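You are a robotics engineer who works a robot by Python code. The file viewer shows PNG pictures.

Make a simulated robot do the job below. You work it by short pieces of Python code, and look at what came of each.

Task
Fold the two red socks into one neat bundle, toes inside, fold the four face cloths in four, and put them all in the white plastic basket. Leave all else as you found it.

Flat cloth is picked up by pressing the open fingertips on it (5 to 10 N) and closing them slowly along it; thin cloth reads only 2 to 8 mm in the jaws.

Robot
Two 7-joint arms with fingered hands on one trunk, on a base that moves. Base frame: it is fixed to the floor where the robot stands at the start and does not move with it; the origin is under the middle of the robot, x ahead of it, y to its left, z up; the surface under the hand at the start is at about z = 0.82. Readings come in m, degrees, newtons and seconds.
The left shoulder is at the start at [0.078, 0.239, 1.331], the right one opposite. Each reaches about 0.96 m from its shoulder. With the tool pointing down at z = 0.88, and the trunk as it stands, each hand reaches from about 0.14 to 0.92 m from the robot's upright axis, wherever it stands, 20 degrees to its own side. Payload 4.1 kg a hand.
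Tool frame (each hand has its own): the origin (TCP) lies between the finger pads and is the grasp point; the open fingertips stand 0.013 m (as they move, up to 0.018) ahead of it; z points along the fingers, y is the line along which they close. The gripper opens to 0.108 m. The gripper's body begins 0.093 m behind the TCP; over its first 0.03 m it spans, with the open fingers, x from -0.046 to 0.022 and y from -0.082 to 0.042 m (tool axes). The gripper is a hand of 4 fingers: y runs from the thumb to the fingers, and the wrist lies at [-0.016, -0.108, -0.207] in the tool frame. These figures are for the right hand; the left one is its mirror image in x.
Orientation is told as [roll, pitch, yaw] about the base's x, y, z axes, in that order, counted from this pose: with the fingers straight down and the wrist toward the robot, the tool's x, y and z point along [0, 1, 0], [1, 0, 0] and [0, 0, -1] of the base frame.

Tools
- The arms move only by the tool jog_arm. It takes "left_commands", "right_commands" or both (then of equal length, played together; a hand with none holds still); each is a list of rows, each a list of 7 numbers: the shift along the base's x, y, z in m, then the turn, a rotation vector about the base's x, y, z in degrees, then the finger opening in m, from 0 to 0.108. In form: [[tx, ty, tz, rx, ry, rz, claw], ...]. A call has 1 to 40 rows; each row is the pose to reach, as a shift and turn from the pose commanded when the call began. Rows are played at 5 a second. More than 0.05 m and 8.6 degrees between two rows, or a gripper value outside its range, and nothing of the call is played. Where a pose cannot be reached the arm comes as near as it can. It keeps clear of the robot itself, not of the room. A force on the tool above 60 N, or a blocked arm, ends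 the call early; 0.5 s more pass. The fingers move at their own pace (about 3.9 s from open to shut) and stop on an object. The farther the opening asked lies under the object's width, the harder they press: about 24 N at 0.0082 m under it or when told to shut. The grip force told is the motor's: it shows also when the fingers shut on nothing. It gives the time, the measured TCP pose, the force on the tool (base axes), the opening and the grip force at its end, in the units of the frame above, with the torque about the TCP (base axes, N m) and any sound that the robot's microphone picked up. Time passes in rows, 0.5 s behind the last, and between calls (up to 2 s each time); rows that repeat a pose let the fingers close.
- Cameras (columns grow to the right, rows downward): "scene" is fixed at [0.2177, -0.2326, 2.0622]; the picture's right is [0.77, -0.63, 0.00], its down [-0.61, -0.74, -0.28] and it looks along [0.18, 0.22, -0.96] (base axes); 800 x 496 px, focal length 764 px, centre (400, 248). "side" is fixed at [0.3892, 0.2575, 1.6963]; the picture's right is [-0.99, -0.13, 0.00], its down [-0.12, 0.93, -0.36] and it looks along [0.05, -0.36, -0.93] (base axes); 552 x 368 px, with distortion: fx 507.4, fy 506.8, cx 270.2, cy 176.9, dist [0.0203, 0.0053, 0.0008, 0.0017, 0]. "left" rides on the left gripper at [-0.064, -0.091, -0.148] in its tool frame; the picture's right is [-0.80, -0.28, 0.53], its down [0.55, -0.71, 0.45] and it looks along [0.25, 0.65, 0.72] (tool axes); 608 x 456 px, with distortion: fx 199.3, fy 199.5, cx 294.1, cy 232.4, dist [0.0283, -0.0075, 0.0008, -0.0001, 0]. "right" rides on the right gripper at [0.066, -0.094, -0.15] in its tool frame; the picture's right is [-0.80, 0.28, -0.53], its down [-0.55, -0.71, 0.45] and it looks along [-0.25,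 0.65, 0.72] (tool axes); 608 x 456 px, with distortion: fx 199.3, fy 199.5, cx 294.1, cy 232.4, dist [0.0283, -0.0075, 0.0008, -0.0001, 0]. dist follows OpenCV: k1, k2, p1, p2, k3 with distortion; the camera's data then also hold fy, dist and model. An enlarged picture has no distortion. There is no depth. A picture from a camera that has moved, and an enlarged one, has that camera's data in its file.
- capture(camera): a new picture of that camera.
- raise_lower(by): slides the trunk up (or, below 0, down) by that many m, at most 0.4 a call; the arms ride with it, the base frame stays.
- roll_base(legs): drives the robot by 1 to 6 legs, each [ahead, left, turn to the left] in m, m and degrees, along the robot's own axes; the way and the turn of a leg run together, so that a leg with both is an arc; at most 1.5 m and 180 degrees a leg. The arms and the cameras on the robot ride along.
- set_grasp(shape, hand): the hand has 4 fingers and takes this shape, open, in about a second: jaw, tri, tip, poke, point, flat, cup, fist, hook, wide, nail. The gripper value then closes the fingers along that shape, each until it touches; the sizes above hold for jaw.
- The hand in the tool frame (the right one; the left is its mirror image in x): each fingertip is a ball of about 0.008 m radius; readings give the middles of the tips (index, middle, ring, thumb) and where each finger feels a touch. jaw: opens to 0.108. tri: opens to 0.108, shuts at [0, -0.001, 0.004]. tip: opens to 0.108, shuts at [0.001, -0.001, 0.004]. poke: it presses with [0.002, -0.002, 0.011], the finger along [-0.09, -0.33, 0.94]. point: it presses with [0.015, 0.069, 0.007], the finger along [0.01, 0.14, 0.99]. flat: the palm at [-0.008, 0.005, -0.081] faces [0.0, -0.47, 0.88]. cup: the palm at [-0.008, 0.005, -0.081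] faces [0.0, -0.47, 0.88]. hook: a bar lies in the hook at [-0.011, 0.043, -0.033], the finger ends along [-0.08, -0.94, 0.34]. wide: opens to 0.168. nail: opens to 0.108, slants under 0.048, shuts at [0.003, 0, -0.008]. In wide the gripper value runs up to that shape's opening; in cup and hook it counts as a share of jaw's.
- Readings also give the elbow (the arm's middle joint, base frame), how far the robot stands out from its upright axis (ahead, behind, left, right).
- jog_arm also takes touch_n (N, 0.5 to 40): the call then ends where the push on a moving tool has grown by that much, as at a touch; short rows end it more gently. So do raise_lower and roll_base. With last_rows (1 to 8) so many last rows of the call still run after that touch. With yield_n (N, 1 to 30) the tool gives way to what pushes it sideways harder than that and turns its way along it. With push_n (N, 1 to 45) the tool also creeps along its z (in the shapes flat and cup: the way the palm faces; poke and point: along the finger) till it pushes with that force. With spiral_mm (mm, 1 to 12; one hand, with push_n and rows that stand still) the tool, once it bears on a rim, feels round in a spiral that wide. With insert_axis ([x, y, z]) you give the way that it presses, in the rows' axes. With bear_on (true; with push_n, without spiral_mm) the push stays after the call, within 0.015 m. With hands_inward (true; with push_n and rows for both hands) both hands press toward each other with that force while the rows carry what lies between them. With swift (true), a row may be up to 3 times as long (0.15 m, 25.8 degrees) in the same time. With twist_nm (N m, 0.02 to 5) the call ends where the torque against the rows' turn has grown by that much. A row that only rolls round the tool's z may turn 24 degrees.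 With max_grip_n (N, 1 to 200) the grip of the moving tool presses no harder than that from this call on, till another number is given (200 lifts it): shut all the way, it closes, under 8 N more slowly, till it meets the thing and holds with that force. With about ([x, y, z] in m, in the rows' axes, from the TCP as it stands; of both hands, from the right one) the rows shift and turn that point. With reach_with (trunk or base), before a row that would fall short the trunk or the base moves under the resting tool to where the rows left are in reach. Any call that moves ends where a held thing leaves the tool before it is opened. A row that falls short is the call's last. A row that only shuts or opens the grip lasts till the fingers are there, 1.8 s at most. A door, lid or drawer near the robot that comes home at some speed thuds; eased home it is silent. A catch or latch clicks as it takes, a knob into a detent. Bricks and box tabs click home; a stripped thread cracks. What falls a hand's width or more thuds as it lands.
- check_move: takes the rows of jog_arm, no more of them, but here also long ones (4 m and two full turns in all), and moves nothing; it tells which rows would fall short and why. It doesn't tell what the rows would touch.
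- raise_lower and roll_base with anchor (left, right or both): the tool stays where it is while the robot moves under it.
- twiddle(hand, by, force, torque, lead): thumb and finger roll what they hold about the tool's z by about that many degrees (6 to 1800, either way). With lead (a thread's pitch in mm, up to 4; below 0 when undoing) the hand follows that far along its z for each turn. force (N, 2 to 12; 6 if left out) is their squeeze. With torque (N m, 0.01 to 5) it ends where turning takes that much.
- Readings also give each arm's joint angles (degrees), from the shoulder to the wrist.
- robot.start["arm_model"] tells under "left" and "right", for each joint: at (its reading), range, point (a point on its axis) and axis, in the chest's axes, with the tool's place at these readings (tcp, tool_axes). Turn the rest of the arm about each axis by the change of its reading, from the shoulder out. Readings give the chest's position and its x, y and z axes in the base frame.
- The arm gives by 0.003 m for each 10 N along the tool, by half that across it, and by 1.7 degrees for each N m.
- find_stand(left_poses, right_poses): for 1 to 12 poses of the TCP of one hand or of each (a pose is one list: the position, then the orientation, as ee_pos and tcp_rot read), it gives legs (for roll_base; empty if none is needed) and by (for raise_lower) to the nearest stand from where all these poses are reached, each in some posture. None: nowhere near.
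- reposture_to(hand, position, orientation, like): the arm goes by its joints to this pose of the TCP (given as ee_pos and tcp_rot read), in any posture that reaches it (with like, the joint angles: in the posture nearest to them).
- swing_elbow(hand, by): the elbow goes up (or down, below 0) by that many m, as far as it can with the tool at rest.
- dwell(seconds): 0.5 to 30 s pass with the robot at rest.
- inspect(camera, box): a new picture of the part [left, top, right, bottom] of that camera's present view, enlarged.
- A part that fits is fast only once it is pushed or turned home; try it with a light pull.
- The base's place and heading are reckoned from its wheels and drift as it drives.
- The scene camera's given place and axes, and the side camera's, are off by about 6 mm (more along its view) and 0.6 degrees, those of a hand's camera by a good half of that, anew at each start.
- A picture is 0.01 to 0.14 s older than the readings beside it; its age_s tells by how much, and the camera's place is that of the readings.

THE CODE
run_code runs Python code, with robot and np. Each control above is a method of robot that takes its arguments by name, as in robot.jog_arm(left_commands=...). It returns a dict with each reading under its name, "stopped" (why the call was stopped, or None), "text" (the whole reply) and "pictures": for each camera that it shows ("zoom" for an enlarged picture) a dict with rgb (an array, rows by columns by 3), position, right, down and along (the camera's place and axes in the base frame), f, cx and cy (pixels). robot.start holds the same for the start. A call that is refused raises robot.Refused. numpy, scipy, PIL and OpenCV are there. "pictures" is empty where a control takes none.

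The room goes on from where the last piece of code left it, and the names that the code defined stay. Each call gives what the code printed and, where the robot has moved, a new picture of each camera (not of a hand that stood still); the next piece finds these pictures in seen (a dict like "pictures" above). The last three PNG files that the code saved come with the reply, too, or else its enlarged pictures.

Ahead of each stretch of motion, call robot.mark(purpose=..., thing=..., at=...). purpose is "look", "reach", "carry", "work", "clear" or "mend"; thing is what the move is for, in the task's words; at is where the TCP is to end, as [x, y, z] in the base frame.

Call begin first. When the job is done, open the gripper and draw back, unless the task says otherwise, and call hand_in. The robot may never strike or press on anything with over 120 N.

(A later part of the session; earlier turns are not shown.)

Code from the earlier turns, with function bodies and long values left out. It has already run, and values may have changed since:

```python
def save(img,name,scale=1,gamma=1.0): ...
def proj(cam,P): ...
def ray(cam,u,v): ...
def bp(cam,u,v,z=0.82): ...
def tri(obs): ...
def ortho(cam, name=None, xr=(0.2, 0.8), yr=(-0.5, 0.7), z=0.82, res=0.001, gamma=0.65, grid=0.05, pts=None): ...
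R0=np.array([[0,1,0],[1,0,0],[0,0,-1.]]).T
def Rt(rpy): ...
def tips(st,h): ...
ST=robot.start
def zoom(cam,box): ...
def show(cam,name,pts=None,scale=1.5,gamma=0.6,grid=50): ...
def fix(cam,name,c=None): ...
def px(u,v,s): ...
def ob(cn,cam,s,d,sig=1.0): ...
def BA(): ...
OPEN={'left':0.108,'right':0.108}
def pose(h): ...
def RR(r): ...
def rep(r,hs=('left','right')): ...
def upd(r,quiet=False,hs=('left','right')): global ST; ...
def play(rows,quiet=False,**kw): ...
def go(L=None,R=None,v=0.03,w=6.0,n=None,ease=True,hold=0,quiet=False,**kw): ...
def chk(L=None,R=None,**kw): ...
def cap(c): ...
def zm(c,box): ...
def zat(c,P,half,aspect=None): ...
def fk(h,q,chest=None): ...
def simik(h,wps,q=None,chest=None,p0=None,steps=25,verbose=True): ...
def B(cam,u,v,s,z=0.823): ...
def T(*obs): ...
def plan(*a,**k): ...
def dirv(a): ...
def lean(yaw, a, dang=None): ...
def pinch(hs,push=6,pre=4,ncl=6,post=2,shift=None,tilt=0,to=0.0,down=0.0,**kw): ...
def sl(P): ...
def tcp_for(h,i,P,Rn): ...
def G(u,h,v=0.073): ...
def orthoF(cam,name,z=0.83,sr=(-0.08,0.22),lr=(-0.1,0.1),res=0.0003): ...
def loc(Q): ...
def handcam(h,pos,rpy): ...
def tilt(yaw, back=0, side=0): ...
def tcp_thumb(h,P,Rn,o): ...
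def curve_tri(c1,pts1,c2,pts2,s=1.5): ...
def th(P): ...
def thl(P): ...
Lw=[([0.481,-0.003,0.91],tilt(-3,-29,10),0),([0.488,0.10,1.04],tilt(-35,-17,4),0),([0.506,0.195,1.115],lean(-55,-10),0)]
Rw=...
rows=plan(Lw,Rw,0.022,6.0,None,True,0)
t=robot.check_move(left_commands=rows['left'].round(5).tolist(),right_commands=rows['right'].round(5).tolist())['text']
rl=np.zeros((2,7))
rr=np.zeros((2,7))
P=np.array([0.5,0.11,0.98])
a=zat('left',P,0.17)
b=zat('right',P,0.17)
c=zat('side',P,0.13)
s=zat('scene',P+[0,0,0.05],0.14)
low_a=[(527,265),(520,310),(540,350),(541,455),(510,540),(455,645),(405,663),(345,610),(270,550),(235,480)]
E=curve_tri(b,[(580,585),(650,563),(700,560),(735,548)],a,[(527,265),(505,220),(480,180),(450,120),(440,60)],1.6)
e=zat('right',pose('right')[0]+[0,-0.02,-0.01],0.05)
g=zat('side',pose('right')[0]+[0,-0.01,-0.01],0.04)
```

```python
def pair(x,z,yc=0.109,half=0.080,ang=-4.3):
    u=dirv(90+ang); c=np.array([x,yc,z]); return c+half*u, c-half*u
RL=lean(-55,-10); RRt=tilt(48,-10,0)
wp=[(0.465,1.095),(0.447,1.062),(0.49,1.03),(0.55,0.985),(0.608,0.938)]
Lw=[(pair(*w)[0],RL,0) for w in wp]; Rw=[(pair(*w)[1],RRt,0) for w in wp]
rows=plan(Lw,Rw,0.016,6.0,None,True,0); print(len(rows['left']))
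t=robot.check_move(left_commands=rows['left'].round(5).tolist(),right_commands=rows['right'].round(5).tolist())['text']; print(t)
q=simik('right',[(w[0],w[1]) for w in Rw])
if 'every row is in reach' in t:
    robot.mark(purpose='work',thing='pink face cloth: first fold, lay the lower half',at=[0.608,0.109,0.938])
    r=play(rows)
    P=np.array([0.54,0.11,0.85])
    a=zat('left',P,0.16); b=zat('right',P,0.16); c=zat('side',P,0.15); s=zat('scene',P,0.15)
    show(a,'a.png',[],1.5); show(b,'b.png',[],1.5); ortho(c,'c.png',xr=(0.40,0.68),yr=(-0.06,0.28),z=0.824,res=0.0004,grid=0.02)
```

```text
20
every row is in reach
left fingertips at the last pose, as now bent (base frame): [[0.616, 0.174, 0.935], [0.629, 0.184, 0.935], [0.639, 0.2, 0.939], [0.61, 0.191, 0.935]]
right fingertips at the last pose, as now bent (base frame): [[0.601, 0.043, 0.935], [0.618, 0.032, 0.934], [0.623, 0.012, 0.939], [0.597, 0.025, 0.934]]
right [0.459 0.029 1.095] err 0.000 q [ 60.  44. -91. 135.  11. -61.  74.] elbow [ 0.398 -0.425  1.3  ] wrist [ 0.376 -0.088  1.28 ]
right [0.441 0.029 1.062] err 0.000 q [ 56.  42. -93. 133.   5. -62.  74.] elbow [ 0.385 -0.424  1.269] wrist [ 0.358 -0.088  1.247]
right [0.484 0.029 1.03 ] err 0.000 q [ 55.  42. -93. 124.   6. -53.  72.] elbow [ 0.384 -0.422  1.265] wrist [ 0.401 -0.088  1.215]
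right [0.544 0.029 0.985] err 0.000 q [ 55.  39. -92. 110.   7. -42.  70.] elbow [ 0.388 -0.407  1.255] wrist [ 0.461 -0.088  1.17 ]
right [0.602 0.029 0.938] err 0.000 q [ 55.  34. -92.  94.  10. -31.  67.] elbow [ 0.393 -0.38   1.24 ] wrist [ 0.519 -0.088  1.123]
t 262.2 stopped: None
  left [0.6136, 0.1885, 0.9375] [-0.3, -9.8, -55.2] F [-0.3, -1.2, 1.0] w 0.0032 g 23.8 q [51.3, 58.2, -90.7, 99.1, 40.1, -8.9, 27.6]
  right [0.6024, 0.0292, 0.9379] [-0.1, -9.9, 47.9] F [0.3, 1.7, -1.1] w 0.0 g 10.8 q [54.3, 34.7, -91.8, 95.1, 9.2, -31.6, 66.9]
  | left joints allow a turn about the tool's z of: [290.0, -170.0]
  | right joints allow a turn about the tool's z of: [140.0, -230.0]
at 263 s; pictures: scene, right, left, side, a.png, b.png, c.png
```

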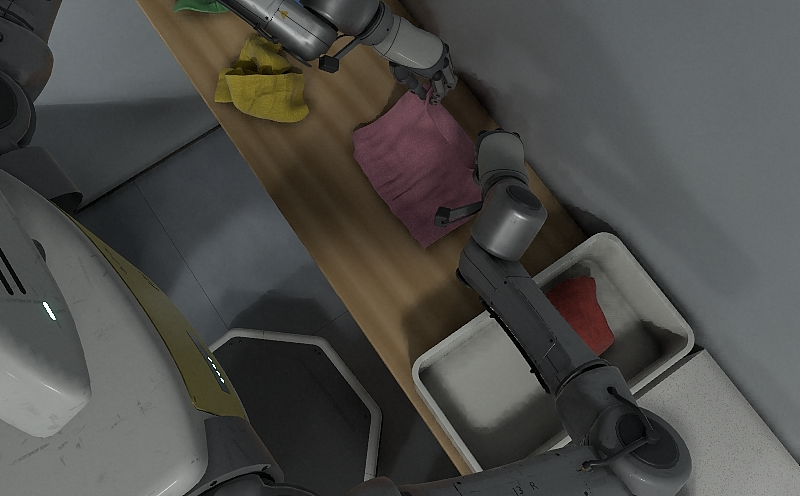

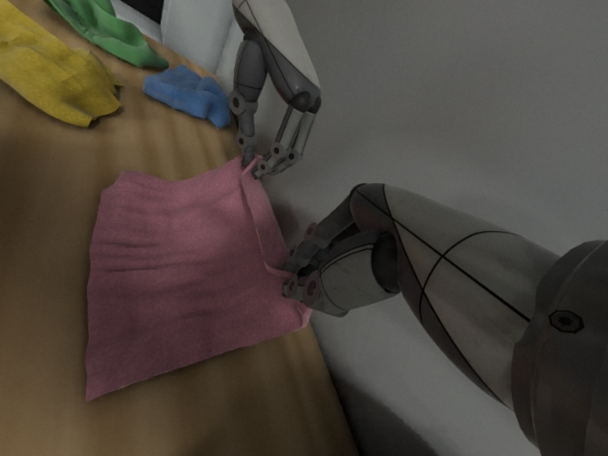

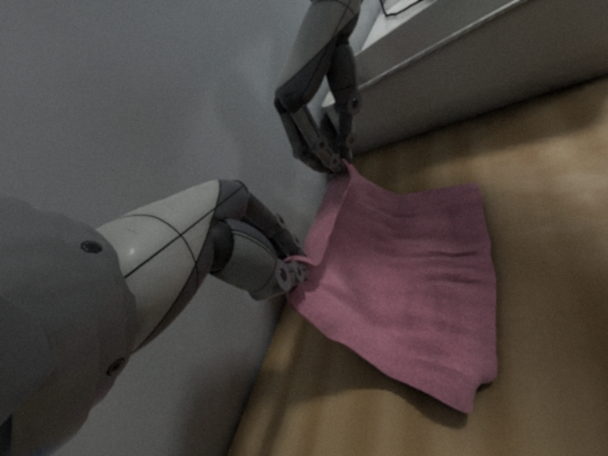

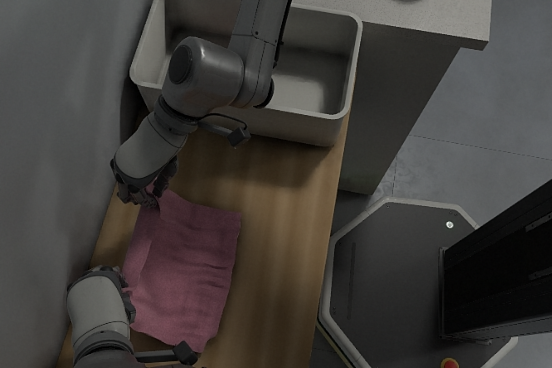

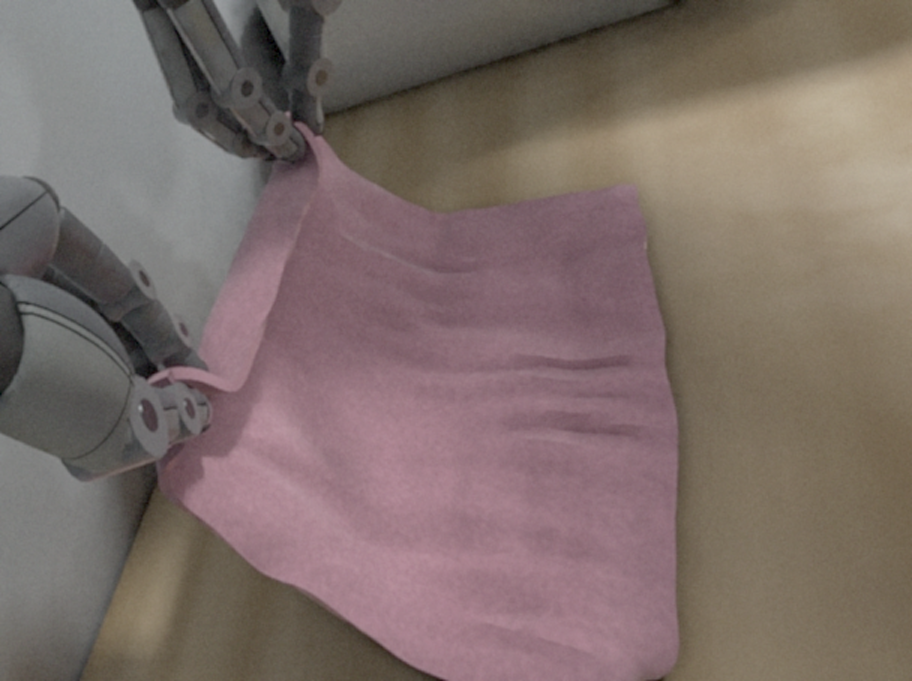

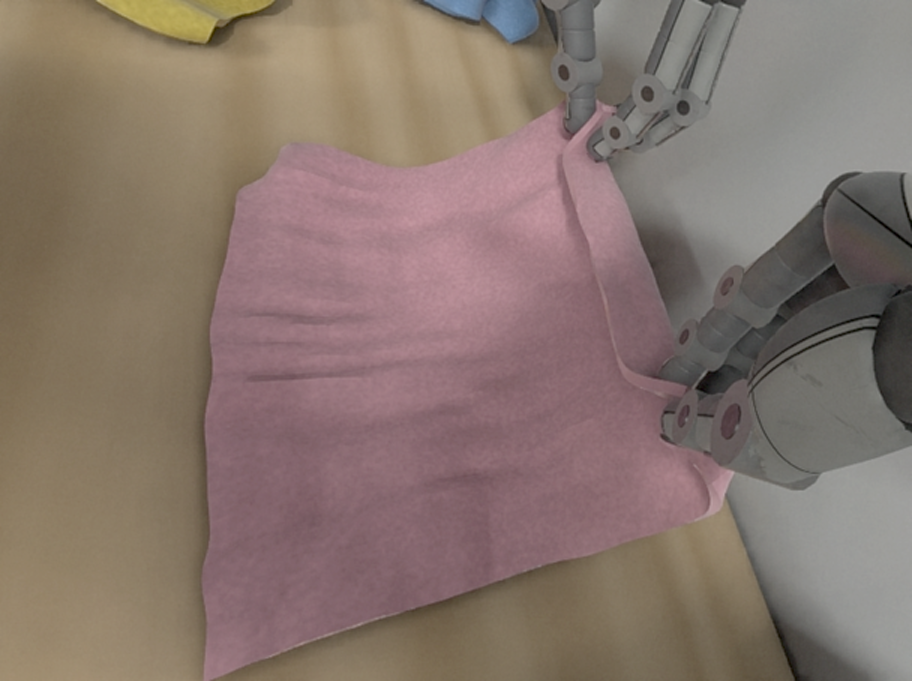

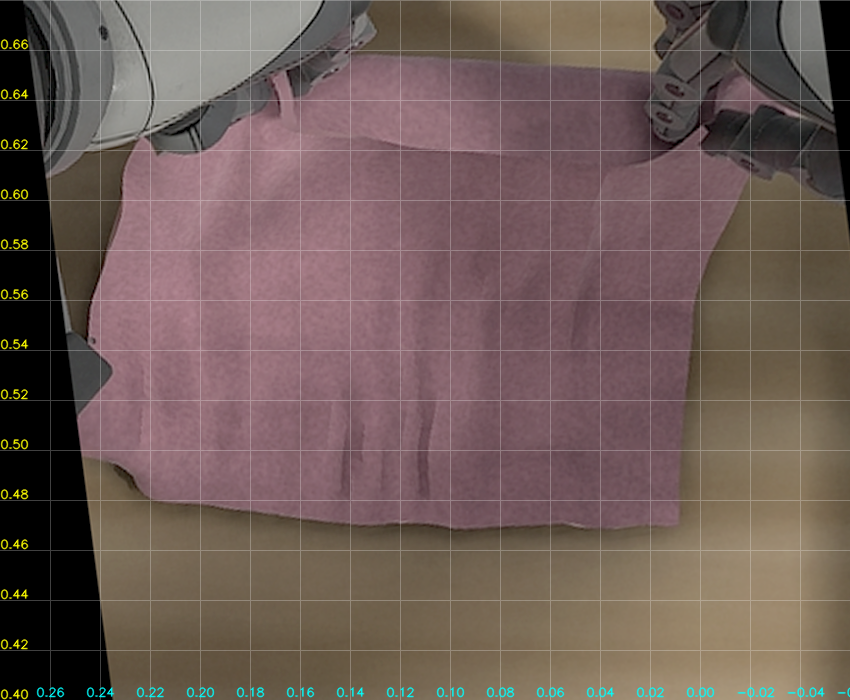

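```python
P=np.array([0.50,0.235,0.83])
a=zat('left',P,0.05); b=zat('right',P,0.06); s=zat('scene',P,0.05)
show(a,'a.png',[],1.4); show(b,'b.png',[],1.4); show(s,'c.png',[],1.0)
```

```text
at 263 s; pictures: a.png, b.png, c.png
```

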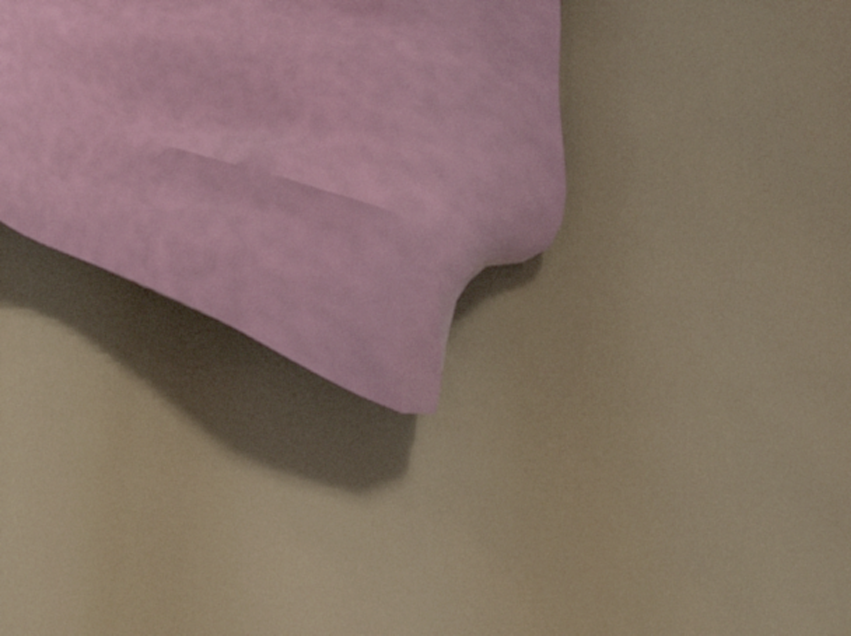

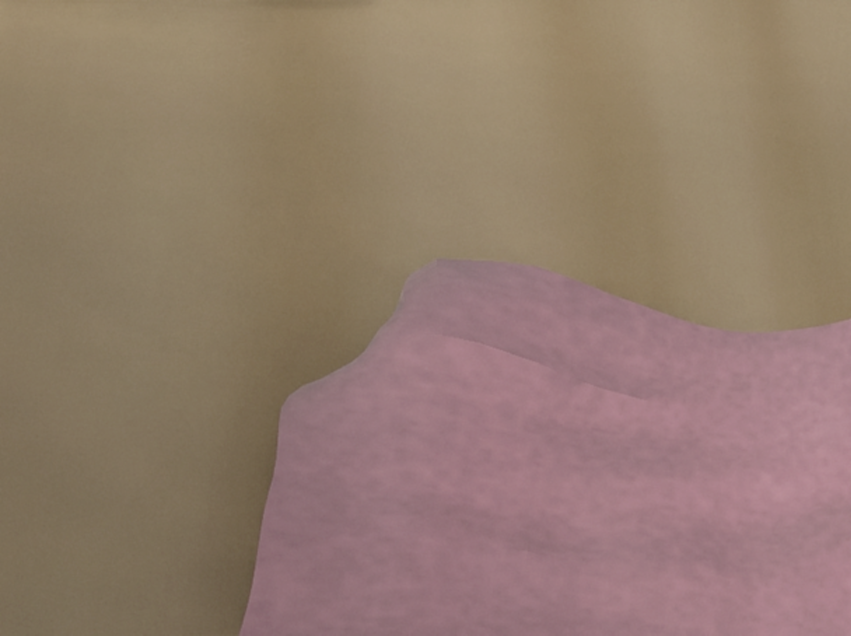

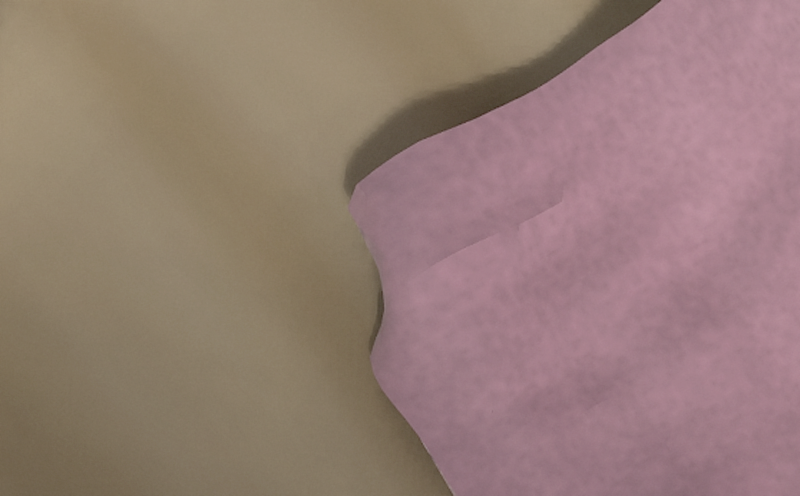

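```python
wp=[(0.598,0.925,0.110),(0.566,0.906,0.112),(0.526,0.877,0.115),(0.494,0.846,0.118)]
Lw=[(pair(*w)[0],RL,0) for w in wp]; Rw=[(pair(*w)[1],RRt,0) for w in wp]
rows=plan(Lw,Rw,0.014,6.0,None,True,0); print(len(rows['left']))
t=robot.check_move(left_commands=rows['left'].round(5).tolist(),right_commands=rows['right'].round(5).tolist())['text']; print(t)
q=simik('right',[(w[0],w[1]) for w in Rw])
print('R cam',(Rw[-1][0]+(RRt.as_matrix()@R0)@np.array([0.066,-0.094,-0.15])).round(3))
if 'every row is in reach' in t:
    robot.mark(purpose='work',thing='pink face cloth: first fold, edge onto edge',at=[0.494,0.118,0.846])
    r=play(rows)
    P=np.array([0.52,0.12,0.83])
    a=zat('left',P,0.14); b=zat('right',P,0.14); c=zat('side',P,0.15); s=zat('scene',P,0.15)
    show(a,'a.png',[],1.5); show(b,'b.png',[],1.5); ortho(c,'c.png',xr=(0.40,0.68),yr=(-0.06,0.28),z=0.828,res=0.0004,grid=0.02)
```

```text
13
every row is in reach
left fingertips at the last pose, as now bent (base frame): [[0.502, 0.183, 0.844], [0.516, 0.194, 0.844], [0.525, 0.21, 0.847], [0.496, 0.2, 0.844]]
right fingertips at the last pose, as now bent (base frame): [[0.487, 0.051, 0.843], [0.502, 0.041, 0.842], [0.508, 0.021, 0.847], [0.482, 0.034, 0.841]]
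right [0.592 0.03  0.925] err 0.000 q [ 52.  34. -91.  94.   7. -31.  67.] elbow [ 0.385 -0.38   1.226] wrist [ 0.509 -0.087  1.11 ]
right [0.56  0.032 0.906] err 0.000 q [ 48.  33. -91.  96.   2. -33.  68.] elbow [ 0.366 -0.384  1.203] wrist [ 0.477 -0.085  1.091]
right [0.52  0.035 0.877] err 0.000 q [ 42.  32. -90.  96.  -4. -35.  69.] elbow [ 0.339 -0.385  1.172] wrist [ 0.437 -0.082  1.062]
right [0.488 0.038 0.846] err 0.000 q [ 37.  30. -90.  94. -10. -35.  69.] elbow [ 0.311 -0.381  1.144] wrist [ 0.405 -0.079  1.031]
R cam [ 0.36  -0.006  0.977]
t 265.8 stopped: None
  left [0.5, 0.198, 0.8467] [0.3, -10.2, -54.9] F [0.9, -0.9, 0.9] w 0.0032 g 24.0 q [24.2, 55.6, -74.5, 101.4, 20.4, -11.9, 26.3]
  right [0.4877, 0.0384, 0.8466] [-0.1, -9.9, 47.9] F [0.0, 2.8, 0.6] w 0.0 g 10.3 q [36.6, 30.5, -90.0, 95.0, -10.3, -35.8, 69.6]
  | left joints allow a turn about the tool's z of: [280.0, -130.0]
  | right joints allow a turn about the tool's z of: [100.0, -200.0]
at 266 s; pictures: scene, right, left, side, a.png, b.png, c.png
```

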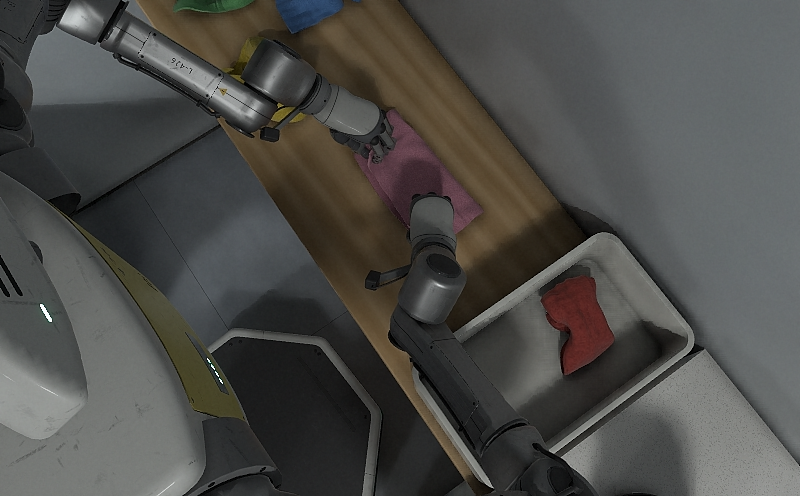

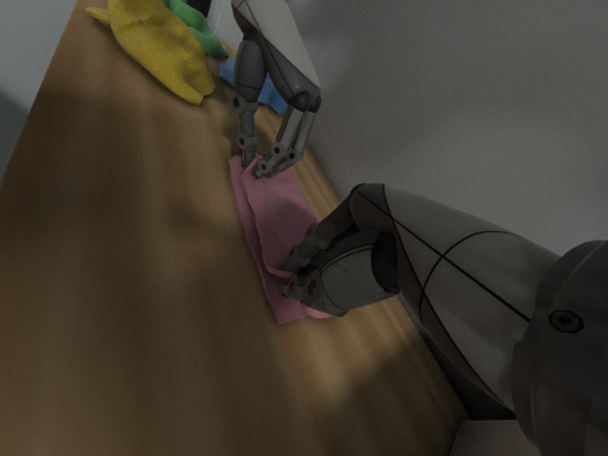

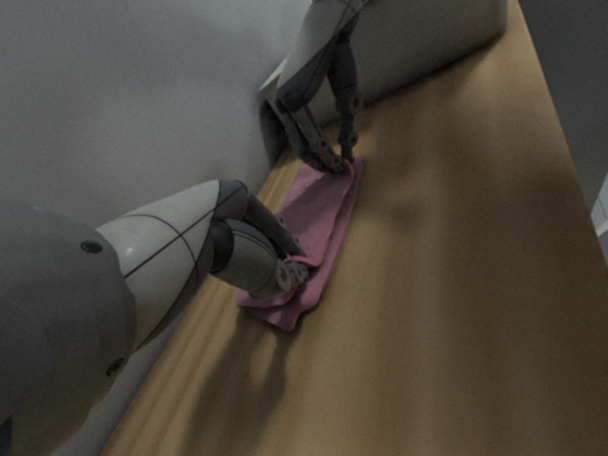

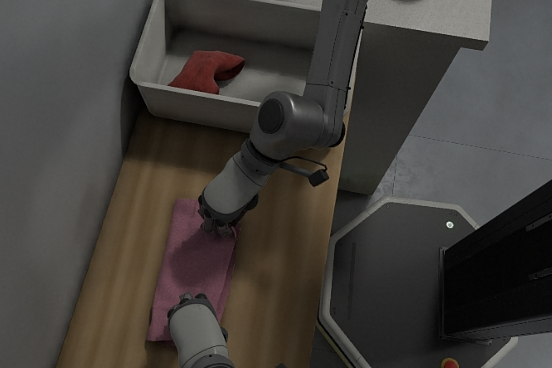

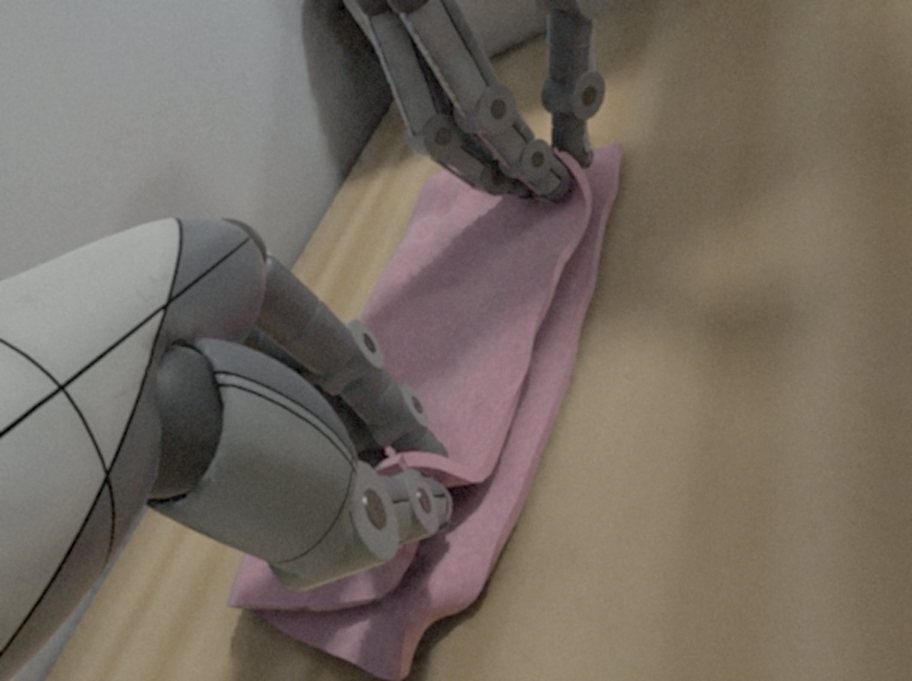

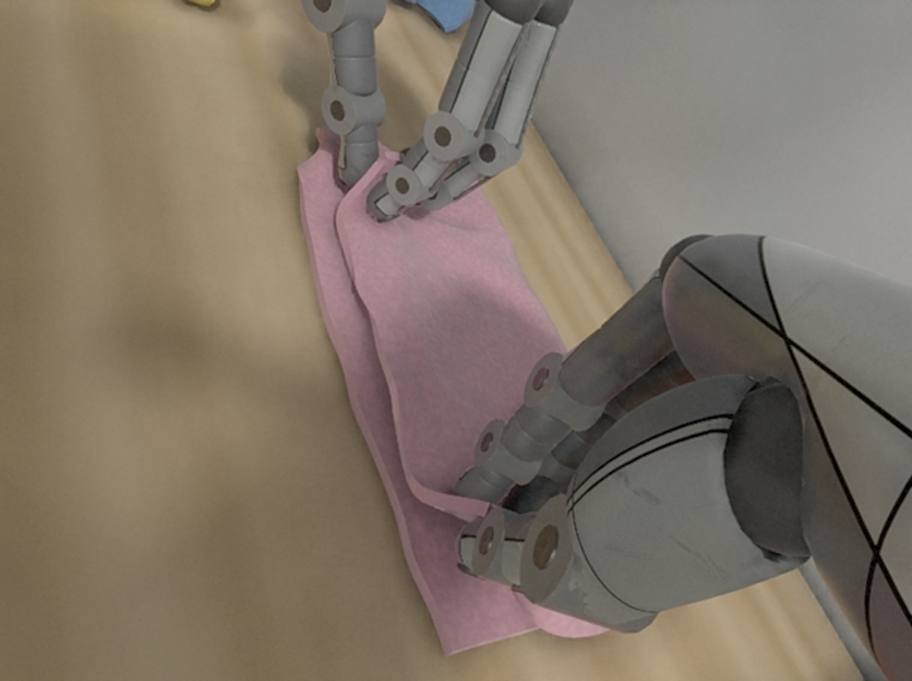

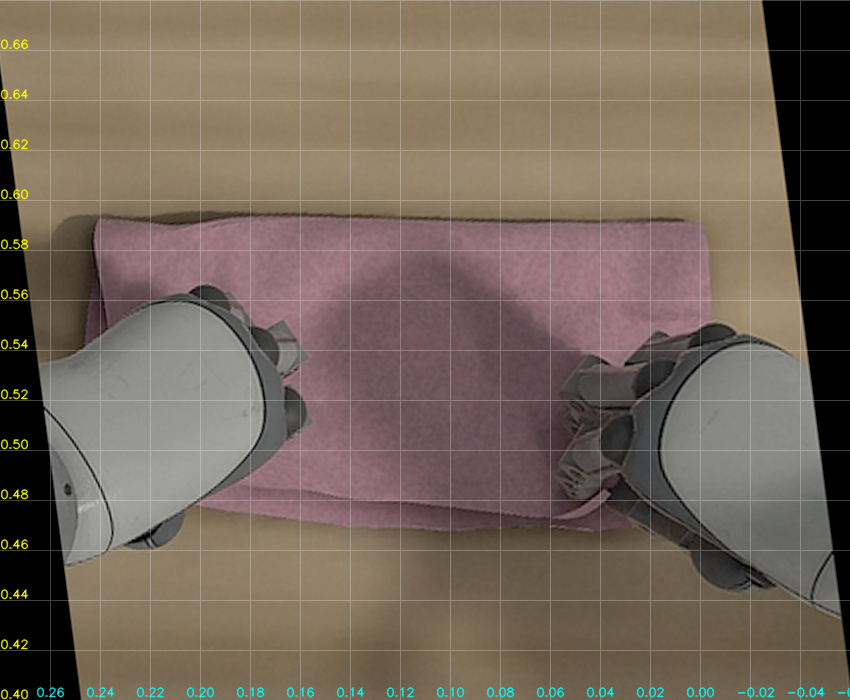

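```python
def relrows(h,adj,out=[0,0,0.004,0.012,0.024,0.036,0.045,0.05],up=[0,0,0.001,0.002,0.004,0.012,0.03,0.055],o=0.024,dang=None):
    yaw=ST[h+'_tcp_rot'][2] if dang is None else dang+180
    d=-dirv(yaw); rows=[]
    adj=np.array(adj,float)
    rows.append(np.r_[adj*0.5,0,0,0,OPEN[h]]); rows.append(np.r_[adj,0,0,0,OPEN[h]])
    for s_,u_ in zip(out,up): rows.append(np.r_[adj+s_*d+[0,0,u_],0,0,0,o])
    return np.array(rows)
robot.mark(purpose='clear',thing='pink face cloth: let go of the first fold',at=[0.45,0.118,0.9])
r=play({'left':relrows('left',[-0.008,0.003,-0.003]),'right':relrows('right',[-0.006,0.001,-0.004])})
P=np.array([0.52,0.12,0.83])
a=zat('left',P,0.14); b=zat('right',P,0.14); c=zat('side',P,0.15); s=zat('scene',P,0.15)
show(a,'a.png',[],1.5); show(b,'b.png',[],1.5); ortho(s,'c.png',xr=(0.40,0.68),yr=(-0.06,0.28),z=0.828,res=0.0004,grid=0.02)
```

```text
t 269.2 stopped: None
  left [0.4635, 0.2422, 0.8981] [0.3, -10.1, -54.8] F [-1.0, -0.2, 2.0] w 0.0259 g 0.1 q [20.6, 66.8, -72.2, 112.7, 19.4, -11.7, 28.0]
  right [0.4481, 0.0015, 0.8978] [-0.1, -9.9, 47.8] F [0.7, 1.5, 0.2] w 0.0248 g 0.0 q [36.4, 39.3, -91.3, 111.0, -10.7, -43.2, 69.3]
  | left joints allow a turn about the tool's z of: [280.0, -160.0]
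  | right joints allow a turn about the tool's z of: [120.0, -200.0]
at 269 s; pictures: scene, right, left, side, a.png, b.png, c.png
```

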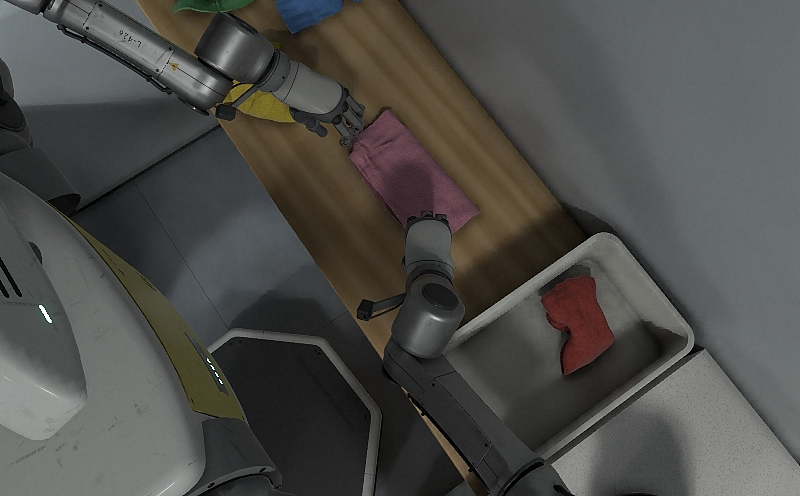

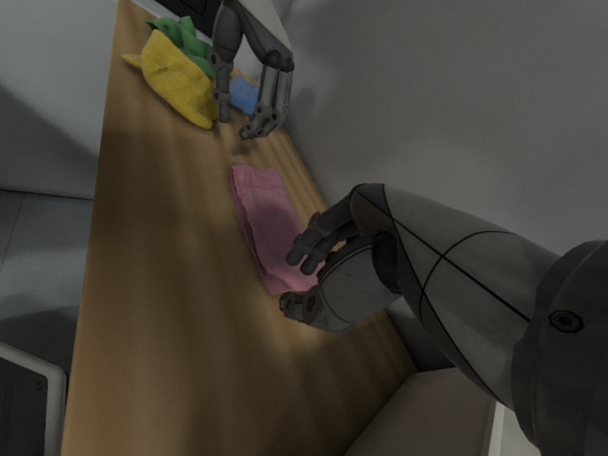

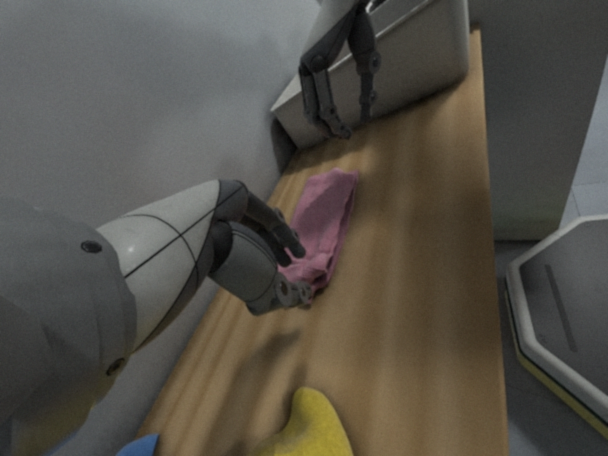

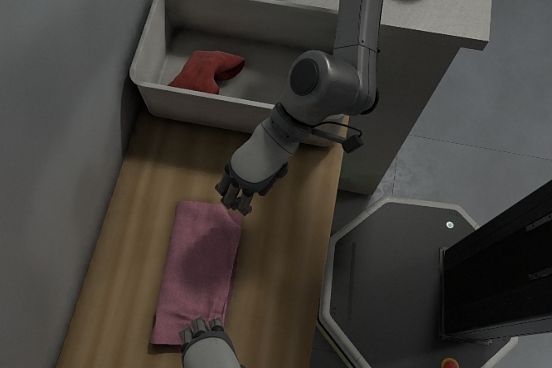

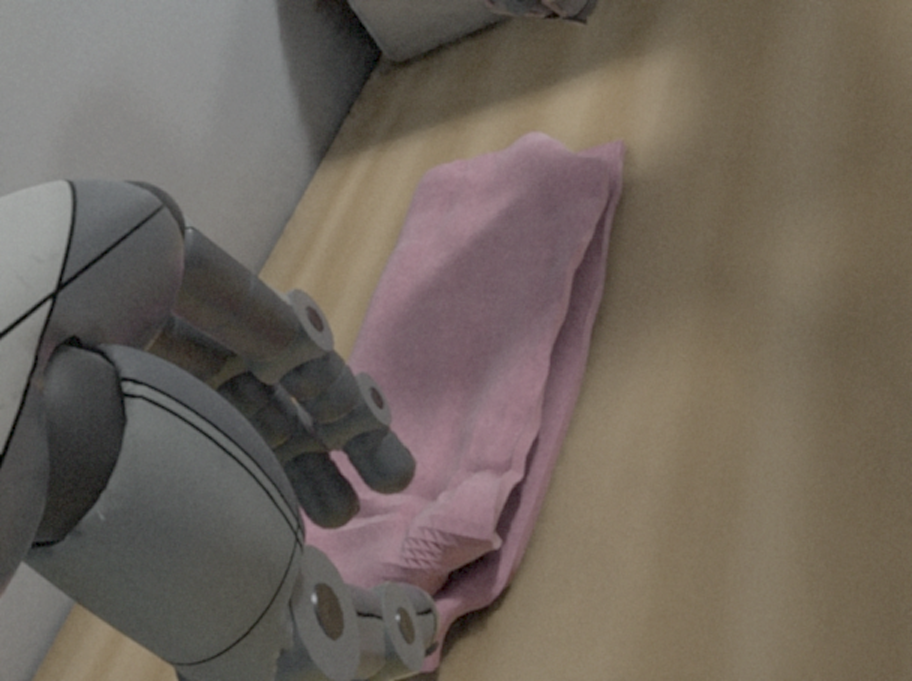

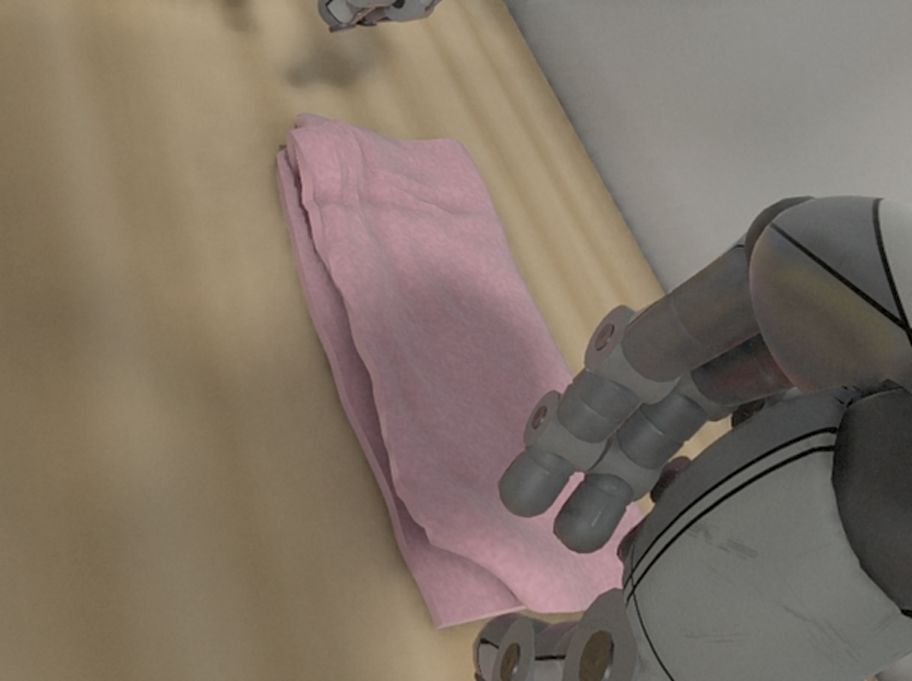

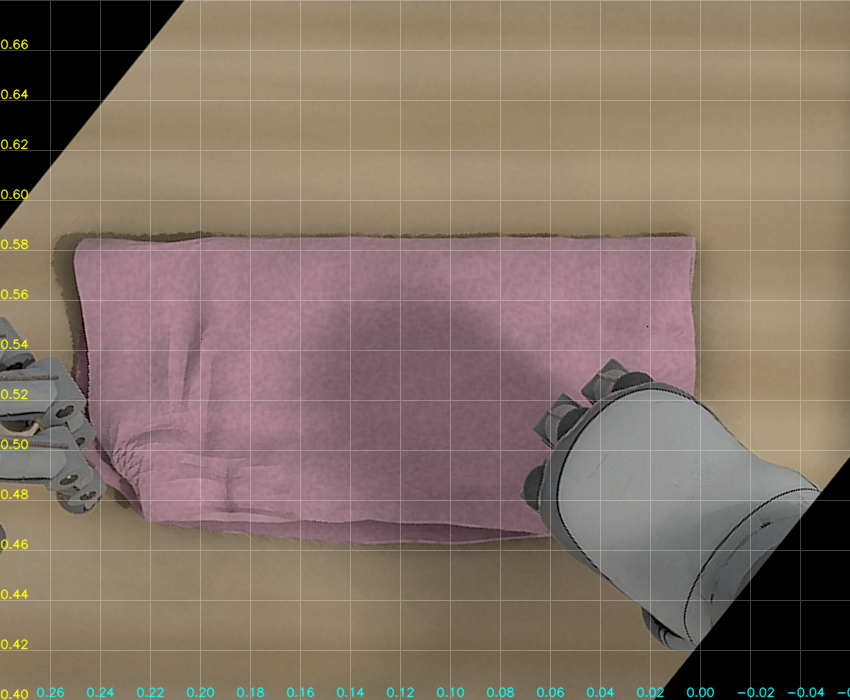

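```python
a=zat('left',np.array([0.485,0.225,0.835]),0.045); b=zat('right',np.array([0.48,0.025,0.83]),0.045); c=zat('side',np.array([0.52,0.12,0.83]),0.14)
show(a,'a.png',[],1.4); show(b,'b.png',[],1.4); ortho(c,'c.png',xr=(0.42,0.62),yr=(-0.04,0.28),z=0.828,res=0.0003,grid=0.02)
```

```text
at 269 s; pictures: a.png, b.png, c.png
```

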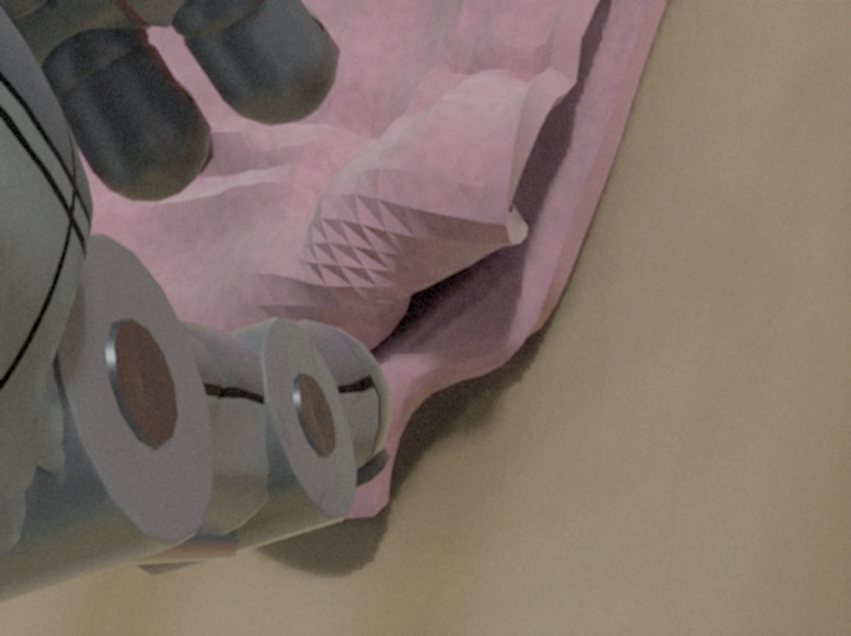

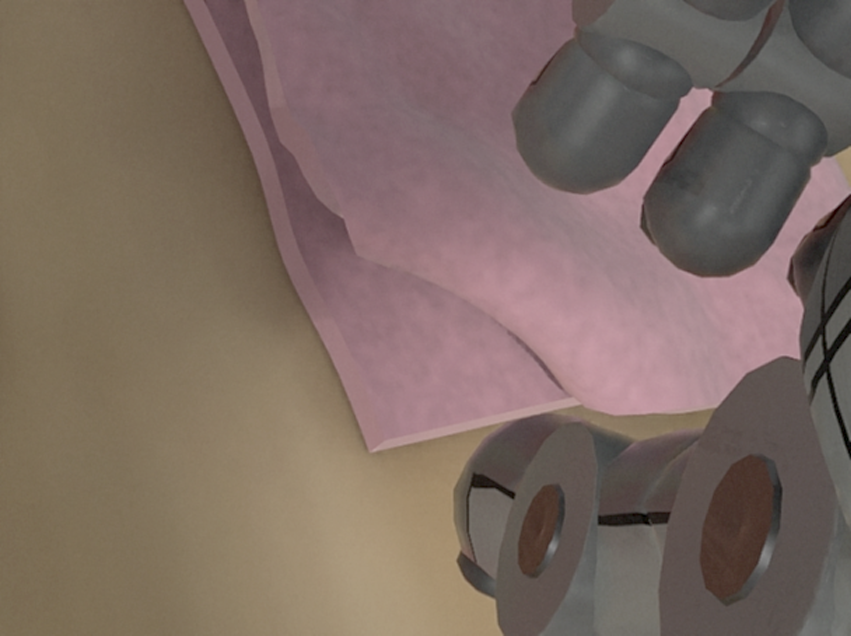

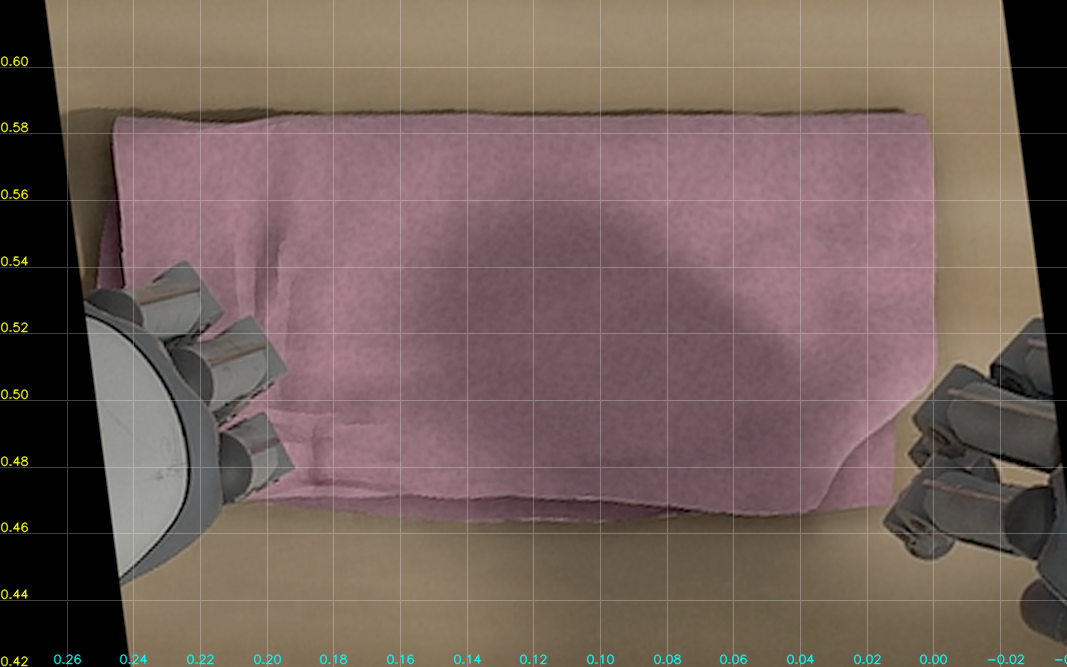

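```python
Rm=lean(90,-2); pm=np.array([0.523,0.124,0.836])
Rw=[([0.485,0.06,0.905],lean(70,-6),0.055),([0.521,0.12,0.868],Rm,0.055),(pm,Rm,0.055)]
Lw=[([0.445,0.29,0.95],lean(-50,-10),0.032),([0.43,0.33,0.975],lean(-45,-10),0.032),([0.43,0.335,0.978],lean(-45,-10),0.032)]
chk(L=Lw,R=Rw,v=0.02)
q=simik('right',[(w[0],w[1]) for w in Rw])
s=zat('scene',np.array([0.48,-0.25,0.85]),0.16); ortho(s,'a.png',xr=(0.26,0.72),yr=(-0.42,-0.08),z=0.826,res=0.0005,grid=0.02)
```

```text
11 rows
every row is in reach
left fingertips at the last pose, as now bent (base frame): [[0.438, 0.314, 0.978], [0.451, 0.328, 0.978], [0.463, 0.341, 0.982], [0.416, 0.35, 0.972]]
right fingertips at the last pose, as now bent (base frame): [[0.515, 0.145, 0.833], [0.533, 0.145, 0.832], [0.55, 0.145, 0.836], [0.524, 0.105, 0.832]]
right [0.485 0.06  0.905] err 0.000 q [  58.   33. -104.  101.   11.  -24.   57.] elbow [ 0.403 -0.367  1.248] wrist [ 0.456 -0.067  1.099]
right [0.521 0.12  0.868] err 0.000 q [  75.   15. -124.   77.   28.    3.   50.] elbow [ 0.454 -0.229  1.304] wrist [0.537 0.005 1.071]
right [0.523 0.124 0.836] err 0.000 q [  71.   12. -126.   70.   29.    5.   49.] elbow [ 0.443 -0.215  1.278] wrist [0.539 0.009 1.039]
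at 269 s; pictures: scene, side, a.png
```

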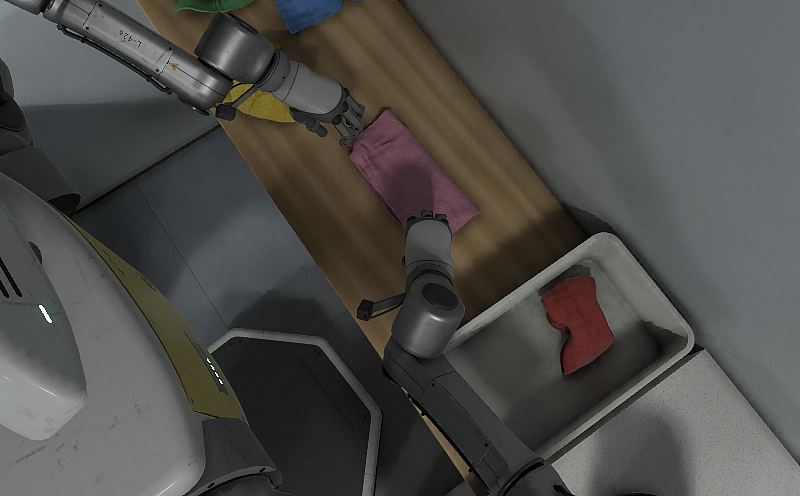

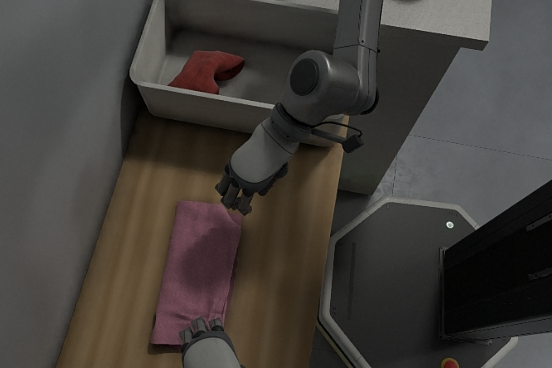

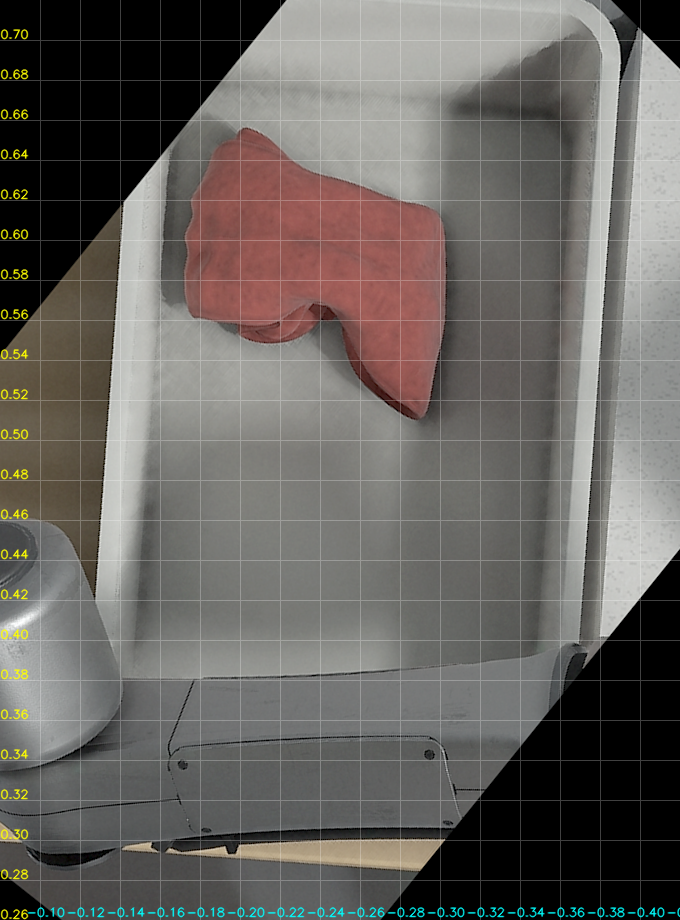

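```python
robot.mark(purpose='reach',thing='pink face cloth: middle of the strip',at=pm.round(3).tolist())
r=go(L=Lw,R=Rw,v=0.02)
print(tips(ST,'right').round(4))
F=ST['right_force'][2]
if 3<F<25:
    robot.mark(purpose='work',thing='pink face cloth: pinch the second fold',at=pm.round(3).tolist())
    r=pinch(['right'],push=8,pre=1,ncl=10,post=3)
    print(tips(ST,'right').round(4))
P=np.array([0.52,0.124,0.835])
a=zat('right',P,0.09); b=zat('left',P,0.1); c=zat('side',P,0.14)
for k,n in ((a,'a'),(b,'b'),(c,'c')): show(k,n+'.png',[],1.5)
```

```text
t 271.9 stopped: None
  left [0.4294, 0.3354, 0.9784] [-0.2, -10.1, -45.3] F [0.4, 0.0, 1.3] w 0.0325 g 0.0 q [4.8, 83.1, -55.8, 123.2, 17.3, -8.8, 36.8]
  right [0.523, 0.1247, 0.838] [0.3, -2.1, 89.7] F [-1.9, 0.6, 8.0] w 0.0549 g 0.0 q [71.4, 12.3, -124.9, 71.9, 29.4, 4.2, 48.6]
  | left joints allow a turn about the tool's z of: [270.0, -150.0]
  | right joints allow a turn about the tool's z of: [120.0, -50.0]
[[0.5141 0.1601 0.8358]
 [0.5334 0.1595 0.8354]
 [0.5517 0.1603 0.8385]
 [0.5255 0.0886 0.8341]]
t 277.6 stopped: None
  right [0.5234, 0.1259, 0.8373] [0.2, -2.6, 89.8] F [-1.3, -0.3, 10.1] w 0.0105 g 24.1 q [71.0, 12.3, -124.5, 71.6, 29.2, 4.5, 48.2]
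  | left_mean force: [0.07, 0.5, 0.95]
  | right_mean force: [-0.84, 0.64, 7.87]
  | right joints allow a turn about the tool's z of: [120.0, -50.0]
[[0.5158 0.1394 0.8339]
 [0.5334 0.142  0.8345]
 [0.5506 0.1362 0.838 ]
 [0.5216 0.1204 0.8356]]
at 278 s; pictures: scene, right, left, side, a.png, b.png, c.png
```

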